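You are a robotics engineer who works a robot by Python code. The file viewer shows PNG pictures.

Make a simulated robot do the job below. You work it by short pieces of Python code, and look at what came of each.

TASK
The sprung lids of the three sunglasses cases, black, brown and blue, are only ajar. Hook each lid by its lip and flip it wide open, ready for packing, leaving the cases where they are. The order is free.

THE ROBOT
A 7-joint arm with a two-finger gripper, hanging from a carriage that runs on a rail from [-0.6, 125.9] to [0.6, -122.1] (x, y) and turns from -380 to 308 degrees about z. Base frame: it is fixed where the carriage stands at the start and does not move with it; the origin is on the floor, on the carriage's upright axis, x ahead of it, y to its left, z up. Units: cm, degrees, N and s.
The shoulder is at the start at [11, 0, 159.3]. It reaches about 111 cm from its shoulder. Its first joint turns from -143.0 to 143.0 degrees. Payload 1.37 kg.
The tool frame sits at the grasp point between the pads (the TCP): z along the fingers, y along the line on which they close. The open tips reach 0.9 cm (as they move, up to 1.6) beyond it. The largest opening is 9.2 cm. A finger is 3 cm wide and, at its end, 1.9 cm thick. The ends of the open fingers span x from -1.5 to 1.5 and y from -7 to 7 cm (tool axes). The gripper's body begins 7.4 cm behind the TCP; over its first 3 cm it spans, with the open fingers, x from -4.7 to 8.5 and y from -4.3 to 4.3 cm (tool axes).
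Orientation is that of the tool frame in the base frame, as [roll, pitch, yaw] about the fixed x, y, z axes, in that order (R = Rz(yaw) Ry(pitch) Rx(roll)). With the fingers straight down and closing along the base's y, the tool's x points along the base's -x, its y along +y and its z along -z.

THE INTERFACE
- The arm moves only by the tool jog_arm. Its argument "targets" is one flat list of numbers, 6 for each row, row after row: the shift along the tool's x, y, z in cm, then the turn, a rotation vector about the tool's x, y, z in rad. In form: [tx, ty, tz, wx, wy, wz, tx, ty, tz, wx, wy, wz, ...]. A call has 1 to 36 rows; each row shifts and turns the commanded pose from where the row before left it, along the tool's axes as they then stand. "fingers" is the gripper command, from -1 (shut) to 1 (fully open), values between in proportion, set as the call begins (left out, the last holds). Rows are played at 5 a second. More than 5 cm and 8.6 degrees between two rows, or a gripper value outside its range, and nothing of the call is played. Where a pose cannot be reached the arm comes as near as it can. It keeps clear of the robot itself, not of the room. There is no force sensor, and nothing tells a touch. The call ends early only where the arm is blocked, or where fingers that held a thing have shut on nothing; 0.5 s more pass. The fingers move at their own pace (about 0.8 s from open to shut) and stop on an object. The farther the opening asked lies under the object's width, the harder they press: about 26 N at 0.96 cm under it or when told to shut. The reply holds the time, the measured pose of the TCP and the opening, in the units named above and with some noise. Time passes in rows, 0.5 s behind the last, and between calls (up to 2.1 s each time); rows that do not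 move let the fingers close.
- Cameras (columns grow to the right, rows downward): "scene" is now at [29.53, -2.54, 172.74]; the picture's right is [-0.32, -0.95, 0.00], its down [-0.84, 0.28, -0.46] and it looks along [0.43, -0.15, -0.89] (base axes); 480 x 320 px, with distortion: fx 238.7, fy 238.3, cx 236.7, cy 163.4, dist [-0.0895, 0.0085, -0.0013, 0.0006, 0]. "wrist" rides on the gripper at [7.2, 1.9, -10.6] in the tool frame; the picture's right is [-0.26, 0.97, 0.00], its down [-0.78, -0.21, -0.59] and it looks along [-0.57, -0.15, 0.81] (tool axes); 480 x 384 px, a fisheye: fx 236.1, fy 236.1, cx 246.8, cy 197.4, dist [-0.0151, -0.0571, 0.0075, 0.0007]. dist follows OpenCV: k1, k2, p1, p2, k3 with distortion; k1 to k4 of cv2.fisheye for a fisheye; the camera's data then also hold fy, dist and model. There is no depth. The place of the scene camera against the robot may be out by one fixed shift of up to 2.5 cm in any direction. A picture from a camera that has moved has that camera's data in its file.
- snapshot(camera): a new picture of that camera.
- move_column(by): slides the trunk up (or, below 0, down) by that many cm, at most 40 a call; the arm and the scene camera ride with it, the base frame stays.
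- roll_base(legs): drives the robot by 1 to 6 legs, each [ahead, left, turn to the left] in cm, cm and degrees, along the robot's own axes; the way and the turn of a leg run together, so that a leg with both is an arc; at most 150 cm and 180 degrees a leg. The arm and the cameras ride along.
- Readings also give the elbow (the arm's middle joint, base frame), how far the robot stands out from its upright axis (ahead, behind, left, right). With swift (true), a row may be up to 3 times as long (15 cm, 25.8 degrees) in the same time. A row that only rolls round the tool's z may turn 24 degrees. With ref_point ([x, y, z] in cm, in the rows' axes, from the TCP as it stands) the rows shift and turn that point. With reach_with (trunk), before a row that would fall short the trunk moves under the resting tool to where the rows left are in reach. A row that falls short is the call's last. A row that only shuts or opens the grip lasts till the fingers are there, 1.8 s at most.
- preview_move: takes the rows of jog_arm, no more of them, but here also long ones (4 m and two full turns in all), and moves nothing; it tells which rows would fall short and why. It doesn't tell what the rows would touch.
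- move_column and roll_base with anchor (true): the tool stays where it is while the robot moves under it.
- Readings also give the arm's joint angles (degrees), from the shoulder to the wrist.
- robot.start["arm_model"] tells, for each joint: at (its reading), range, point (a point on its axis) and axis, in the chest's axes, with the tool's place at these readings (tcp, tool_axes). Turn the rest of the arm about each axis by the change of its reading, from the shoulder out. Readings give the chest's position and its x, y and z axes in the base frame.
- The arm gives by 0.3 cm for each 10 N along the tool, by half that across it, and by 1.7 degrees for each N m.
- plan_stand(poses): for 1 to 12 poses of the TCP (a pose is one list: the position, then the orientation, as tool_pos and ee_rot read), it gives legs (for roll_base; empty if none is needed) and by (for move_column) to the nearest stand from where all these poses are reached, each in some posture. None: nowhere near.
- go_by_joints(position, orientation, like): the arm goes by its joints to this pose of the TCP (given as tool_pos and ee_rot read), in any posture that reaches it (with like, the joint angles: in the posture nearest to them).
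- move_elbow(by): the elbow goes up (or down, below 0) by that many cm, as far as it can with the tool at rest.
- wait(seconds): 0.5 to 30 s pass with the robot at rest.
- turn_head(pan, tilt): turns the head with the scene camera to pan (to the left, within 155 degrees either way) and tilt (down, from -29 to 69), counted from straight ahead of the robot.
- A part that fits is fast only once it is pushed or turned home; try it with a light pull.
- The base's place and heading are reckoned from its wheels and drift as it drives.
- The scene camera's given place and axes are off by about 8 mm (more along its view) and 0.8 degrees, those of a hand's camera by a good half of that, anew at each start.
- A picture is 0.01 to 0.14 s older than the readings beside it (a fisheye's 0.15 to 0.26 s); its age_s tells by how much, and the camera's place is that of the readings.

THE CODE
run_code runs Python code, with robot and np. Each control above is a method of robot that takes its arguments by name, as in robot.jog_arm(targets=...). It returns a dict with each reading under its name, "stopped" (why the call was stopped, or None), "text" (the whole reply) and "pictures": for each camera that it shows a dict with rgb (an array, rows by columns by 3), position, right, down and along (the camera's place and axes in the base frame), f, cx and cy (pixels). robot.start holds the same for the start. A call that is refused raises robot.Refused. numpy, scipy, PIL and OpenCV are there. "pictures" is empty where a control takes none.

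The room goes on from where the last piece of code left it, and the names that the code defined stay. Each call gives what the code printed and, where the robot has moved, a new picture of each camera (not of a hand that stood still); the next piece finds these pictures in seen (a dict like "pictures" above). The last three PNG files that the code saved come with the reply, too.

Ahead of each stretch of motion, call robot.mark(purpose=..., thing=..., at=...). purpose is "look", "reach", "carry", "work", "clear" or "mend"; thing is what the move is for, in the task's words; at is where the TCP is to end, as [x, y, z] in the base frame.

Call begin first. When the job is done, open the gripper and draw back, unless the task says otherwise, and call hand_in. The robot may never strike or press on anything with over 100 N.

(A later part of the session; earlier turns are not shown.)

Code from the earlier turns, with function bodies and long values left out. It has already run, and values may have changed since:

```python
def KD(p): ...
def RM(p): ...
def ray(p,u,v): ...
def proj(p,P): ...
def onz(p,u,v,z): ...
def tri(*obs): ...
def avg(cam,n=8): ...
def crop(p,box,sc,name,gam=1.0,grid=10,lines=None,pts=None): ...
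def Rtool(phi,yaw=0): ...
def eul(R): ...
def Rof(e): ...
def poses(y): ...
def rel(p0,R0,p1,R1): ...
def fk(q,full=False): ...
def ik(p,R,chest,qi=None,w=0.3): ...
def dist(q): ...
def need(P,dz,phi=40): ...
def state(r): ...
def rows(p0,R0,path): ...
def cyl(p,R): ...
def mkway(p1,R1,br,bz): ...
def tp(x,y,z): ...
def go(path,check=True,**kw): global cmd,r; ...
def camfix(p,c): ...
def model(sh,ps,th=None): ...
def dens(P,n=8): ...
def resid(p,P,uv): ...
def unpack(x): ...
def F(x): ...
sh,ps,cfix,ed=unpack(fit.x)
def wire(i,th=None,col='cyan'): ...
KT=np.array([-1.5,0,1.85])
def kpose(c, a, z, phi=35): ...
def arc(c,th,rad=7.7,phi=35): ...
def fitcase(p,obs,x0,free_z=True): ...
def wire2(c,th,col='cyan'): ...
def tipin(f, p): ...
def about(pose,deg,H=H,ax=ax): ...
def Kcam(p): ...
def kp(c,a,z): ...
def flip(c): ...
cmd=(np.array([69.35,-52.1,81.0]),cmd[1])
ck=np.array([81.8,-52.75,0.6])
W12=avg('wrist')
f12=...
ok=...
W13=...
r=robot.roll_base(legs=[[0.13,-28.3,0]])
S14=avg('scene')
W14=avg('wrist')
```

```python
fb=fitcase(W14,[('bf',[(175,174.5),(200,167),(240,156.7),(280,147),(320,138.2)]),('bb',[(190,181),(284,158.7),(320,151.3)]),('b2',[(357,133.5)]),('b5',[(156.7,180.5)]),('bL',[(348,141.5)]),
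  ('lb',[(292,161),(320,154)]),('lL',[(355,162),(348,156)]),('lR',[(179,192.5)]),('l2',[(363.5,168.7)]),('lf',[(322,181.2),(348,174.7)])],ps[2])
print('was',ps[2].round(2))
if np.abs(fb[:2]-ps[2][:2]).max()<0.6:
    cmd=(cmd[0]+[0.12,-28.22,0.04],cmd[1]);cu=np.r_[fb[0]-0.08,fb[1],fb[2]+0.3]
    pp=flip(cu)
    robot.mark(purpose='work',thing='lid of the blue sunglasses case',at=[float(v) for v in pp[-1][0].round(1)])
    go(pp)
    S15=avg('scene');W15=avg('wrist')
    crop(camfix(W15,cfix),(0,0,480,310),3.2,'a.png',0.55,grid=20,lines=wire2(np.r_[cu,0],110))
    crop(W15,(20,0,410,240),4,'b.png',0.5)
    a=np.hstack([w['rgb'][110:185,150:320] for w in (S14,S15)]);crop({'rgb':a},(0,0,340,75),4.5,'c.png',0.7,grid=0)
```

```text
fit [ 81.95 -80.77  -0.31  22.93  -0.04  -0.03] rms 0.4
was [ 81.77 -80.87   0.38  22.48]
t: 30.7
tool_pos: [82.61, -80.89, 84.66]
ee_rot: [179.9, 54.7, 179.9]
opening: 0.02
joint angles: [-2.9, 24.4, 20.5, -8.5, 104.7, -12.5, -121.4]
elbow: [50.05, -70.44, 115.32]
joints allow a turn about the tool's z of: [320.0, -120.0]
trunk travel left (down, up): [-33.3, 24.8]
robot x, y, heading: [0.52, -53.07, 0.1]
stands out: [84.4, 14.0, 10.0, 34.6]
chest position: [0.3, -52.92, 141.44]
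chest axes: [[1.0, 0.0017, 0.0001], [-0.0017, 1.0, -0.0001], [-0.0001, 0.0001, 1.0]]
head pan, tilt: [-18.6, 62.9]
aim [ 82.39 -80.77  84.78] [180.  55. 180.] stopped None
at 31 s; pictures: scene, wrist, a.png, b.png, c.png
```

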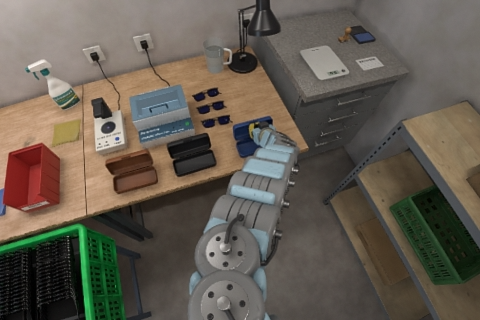

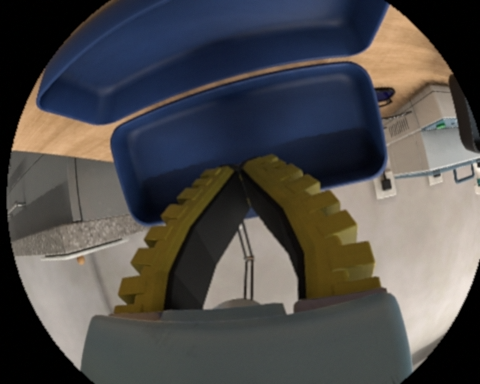

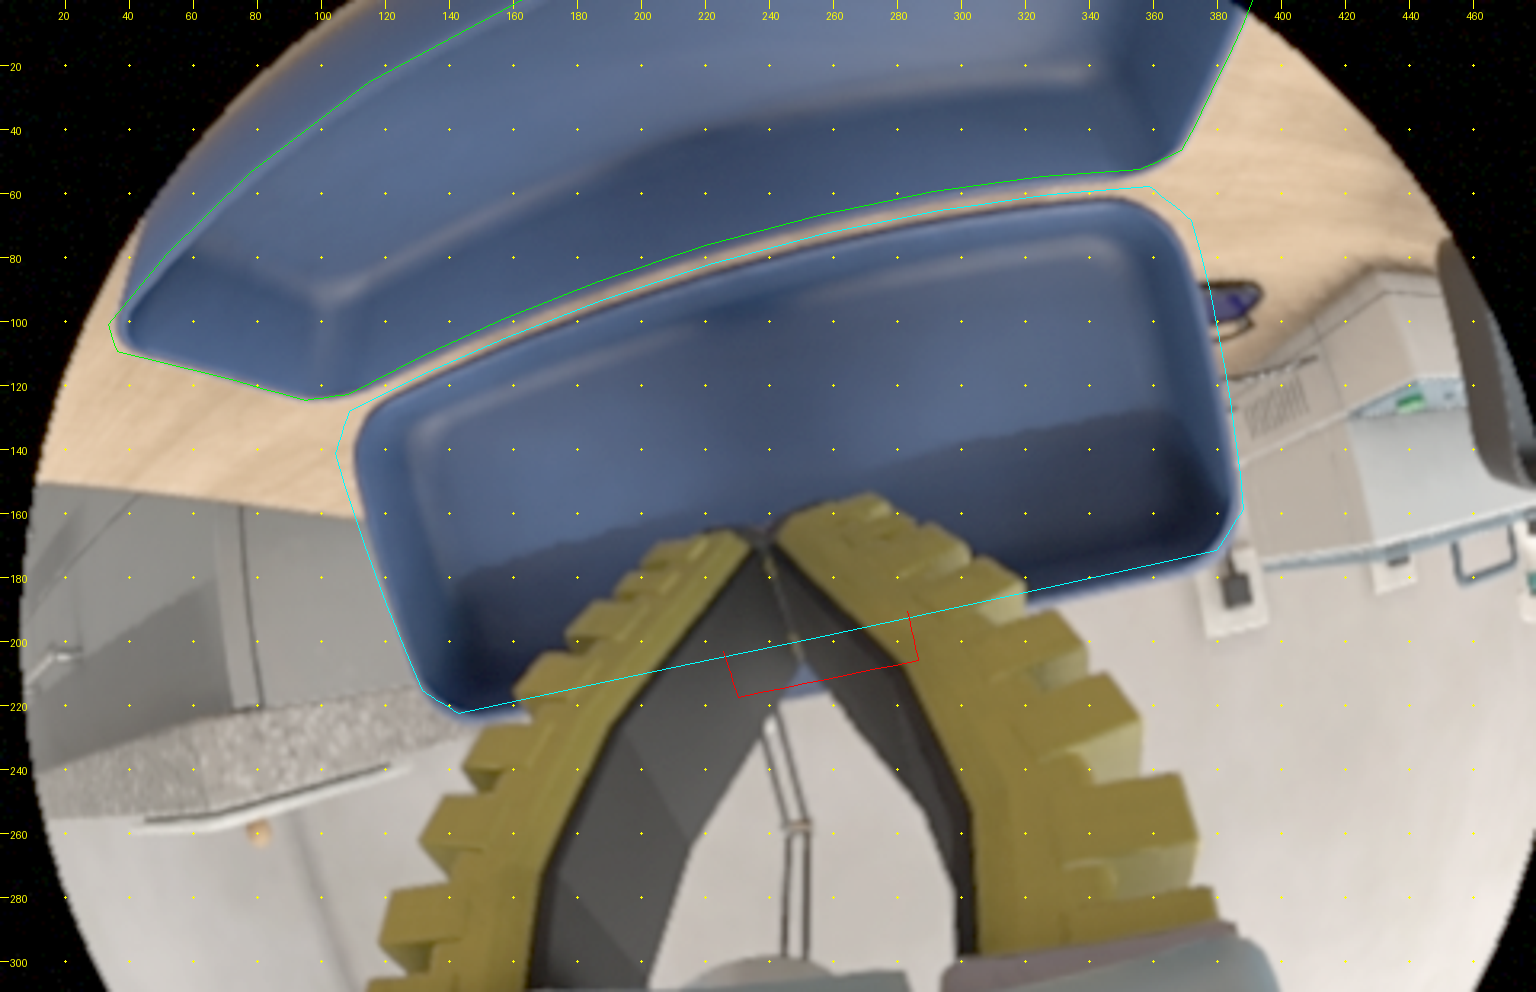

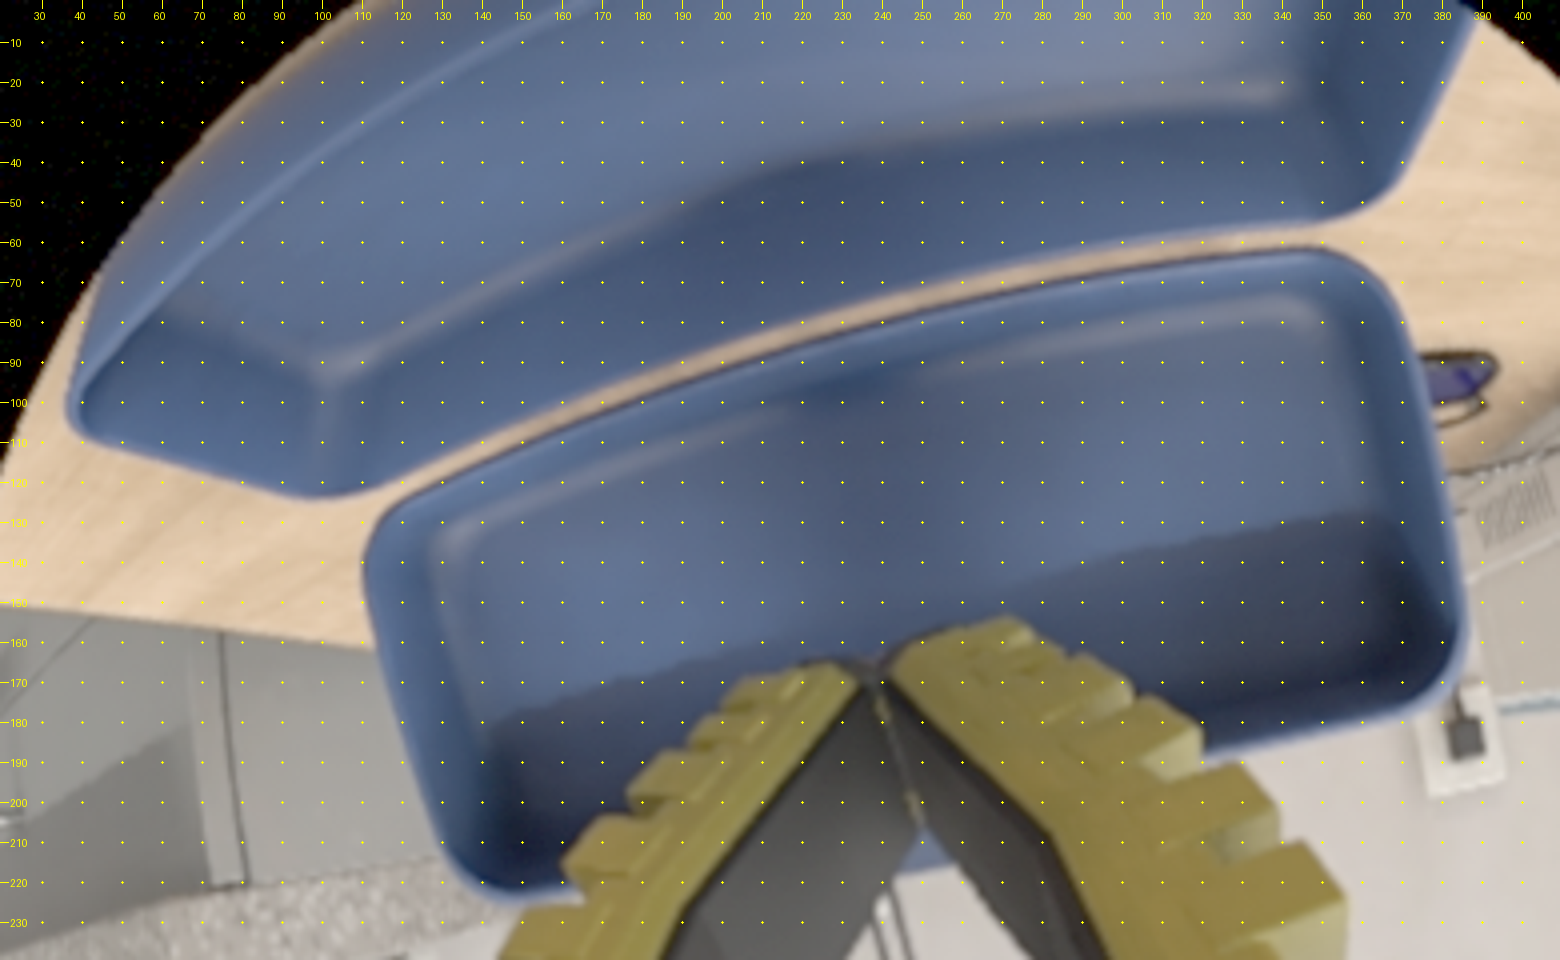

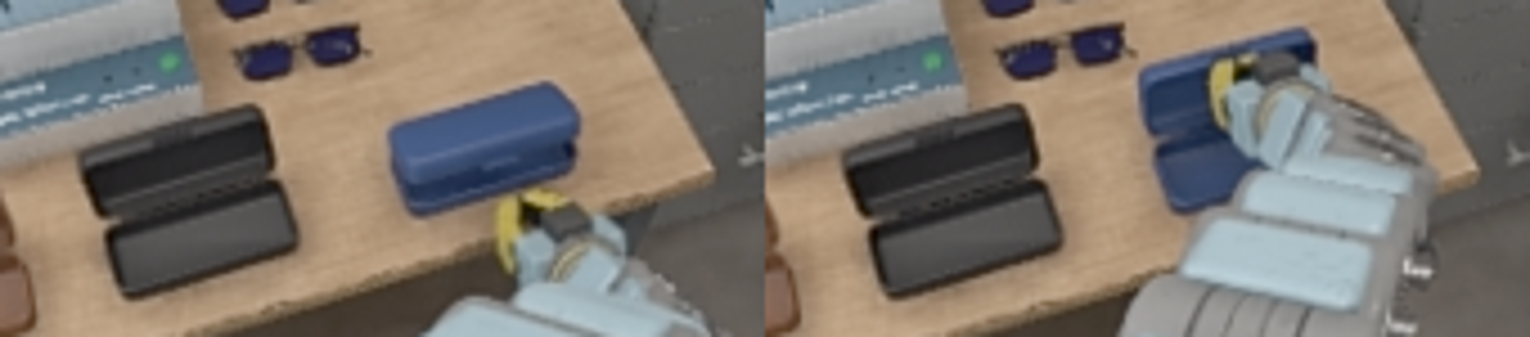

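```python
pp=[(np.array([x,-80.77-dy,z]),Rtool(phi,0)) for x,dy,z,phi in ((81.2,0,84.85,35),(79,0.2,85.0,35.5),(76,1.2,85.3,37),(72.7,3.2,85.8,40),(69.5,6,86.3,43.5),(66.7,9,86.8,47),(64.7,11.6,87.2,50),(63.7,13,87.4,52))]
robot.mark(purpose='clear',thing='lid of the blue sunglasses case',at=[float(v) for v in pp[-1][0].round(1)])
if go(pp,fingers=1):
    S16=avg('scene');W16=avg('wrist')
    crop(camfix(W16,cfix),(0,50,480,310),3.2,'a.png',0.6,grid=0,lines=wire2(np.r_[cu,0],110)+wire2(f12[:4],110))
    crop(S16,(80,75,320,215),6.4,'b.png',0.7,grid=0)
```

```text
t: 32.8
tool_pos: [63.93, -93.75, 87.35]
ee_rot: [-179.9, 37.9, 179.9]
opening: 9.16
joint angles: [7.7, 32.0, 32.2, -14.0, 55.8, -12.6, -118.3]
elbow: [41.4, -82.83, 125.59]
joints allow a turn about the tool's z of: [300.0, -60.0]
trunk travel left (down, up): [-33.3, 24.8]
robot x, y, heading: [0.52, -53.07, 0.1]
stands out: [65.4, 14.0, 10.0, 48.1]
chest position: [0.2, -52.83, 141.64]
chest axes: [[1.0, 0.0017, 0.0], [-0.0017, 1.0, 0.0], [0.0, 0.0, 1.0]]
head pan, tilt: [-18.6, 62.9]
aim [ 63.7  -93.77  87.4 ] [180.  38. 180.] stopped None
at 33 s; pictures: scene, wrist, a.png, b.png
```

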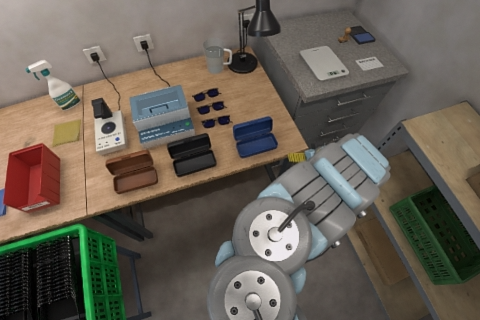

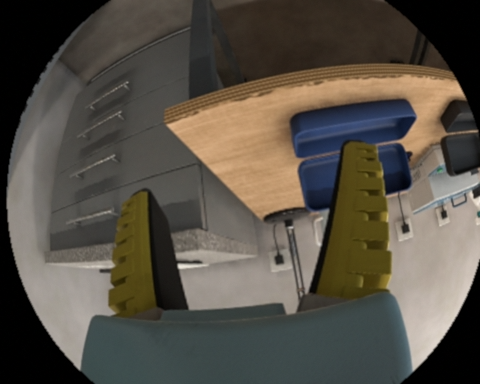

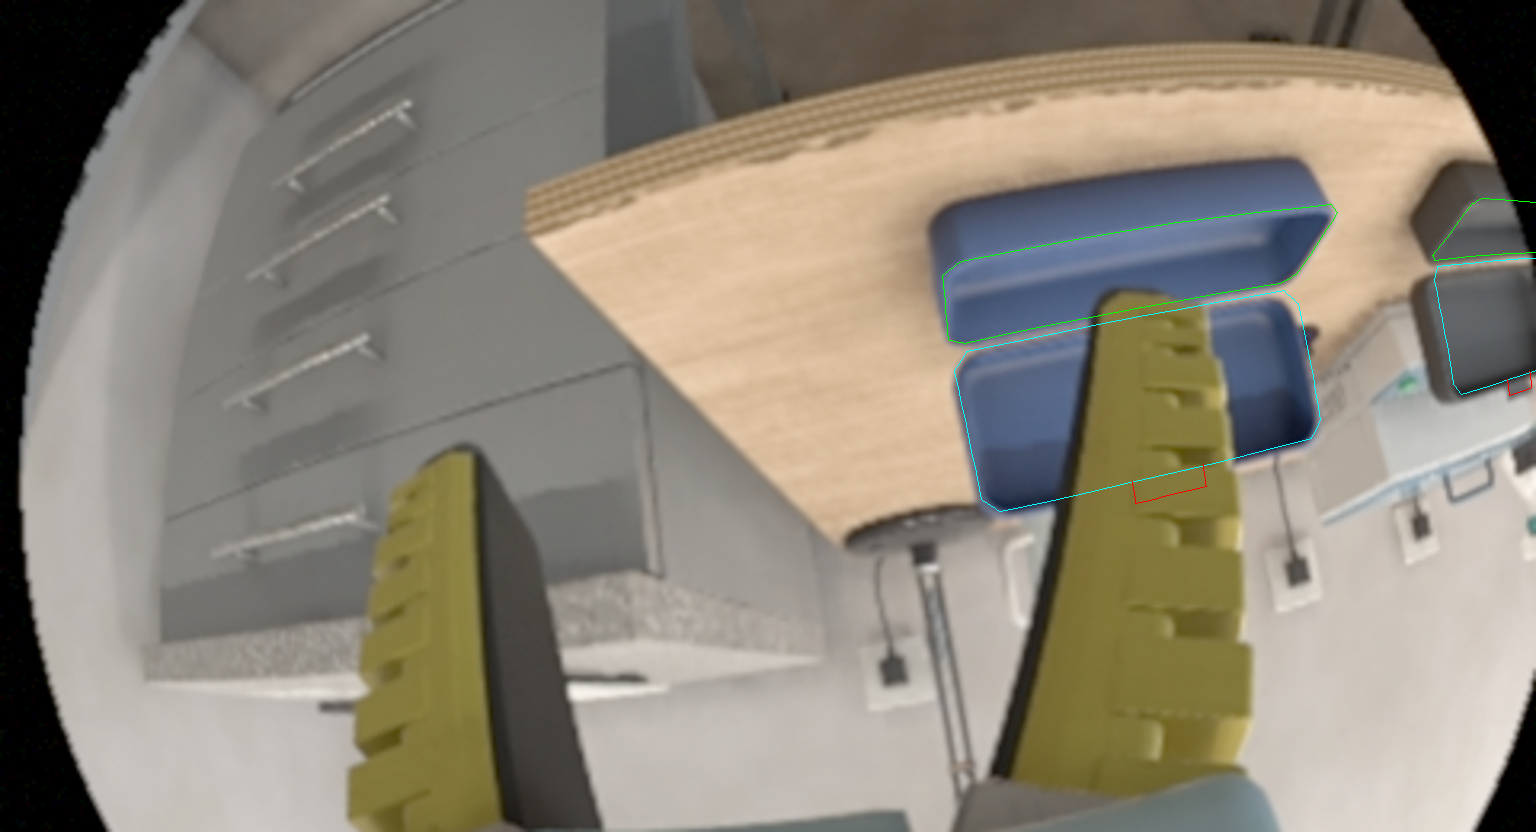

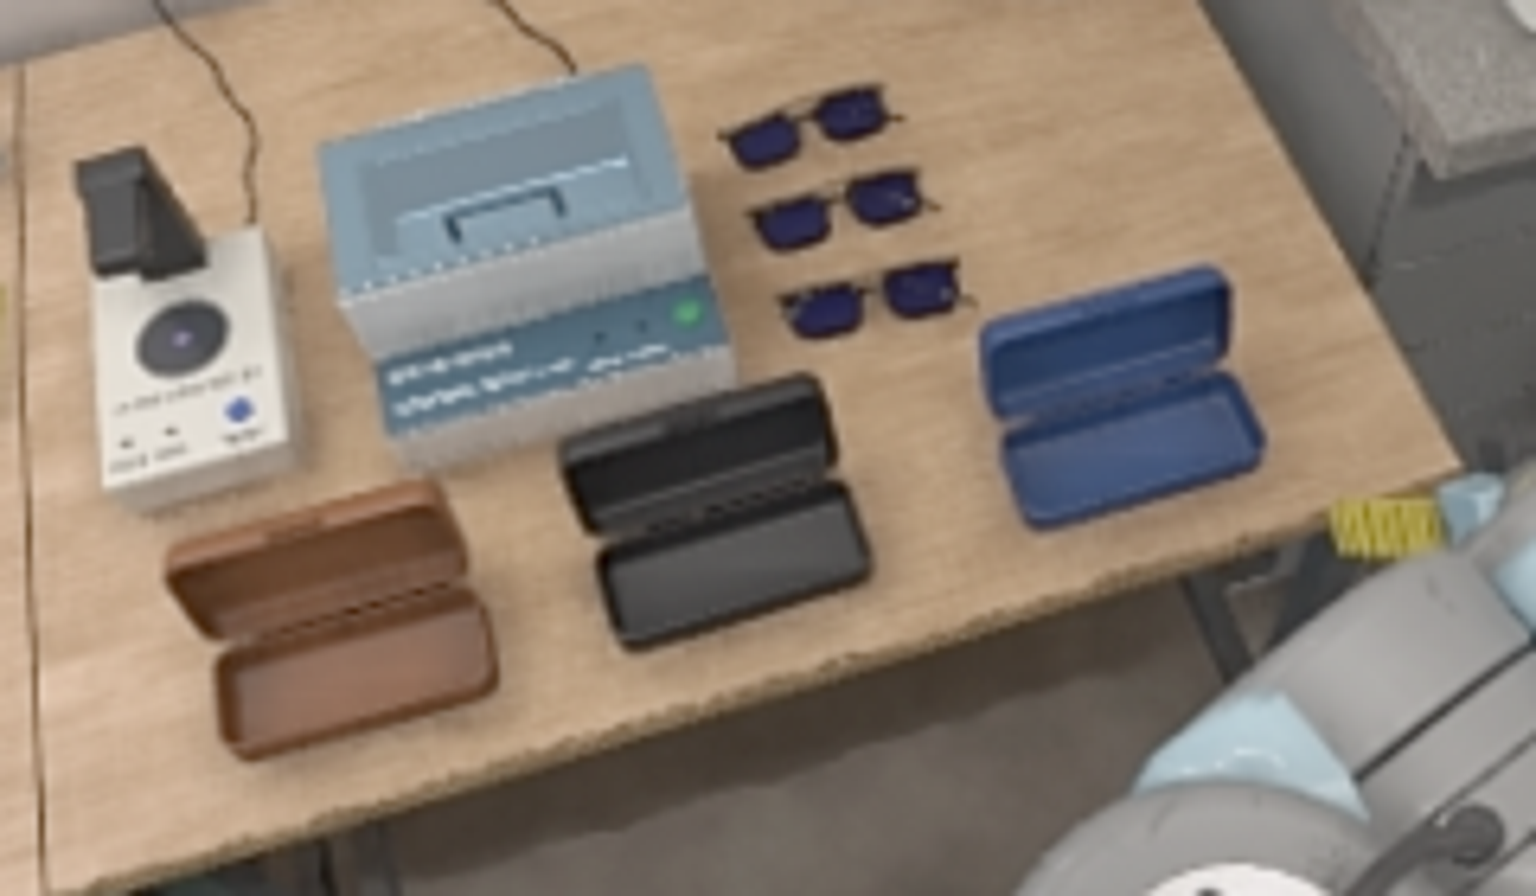

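Request:
hand_in()

```text
Handed in.
```

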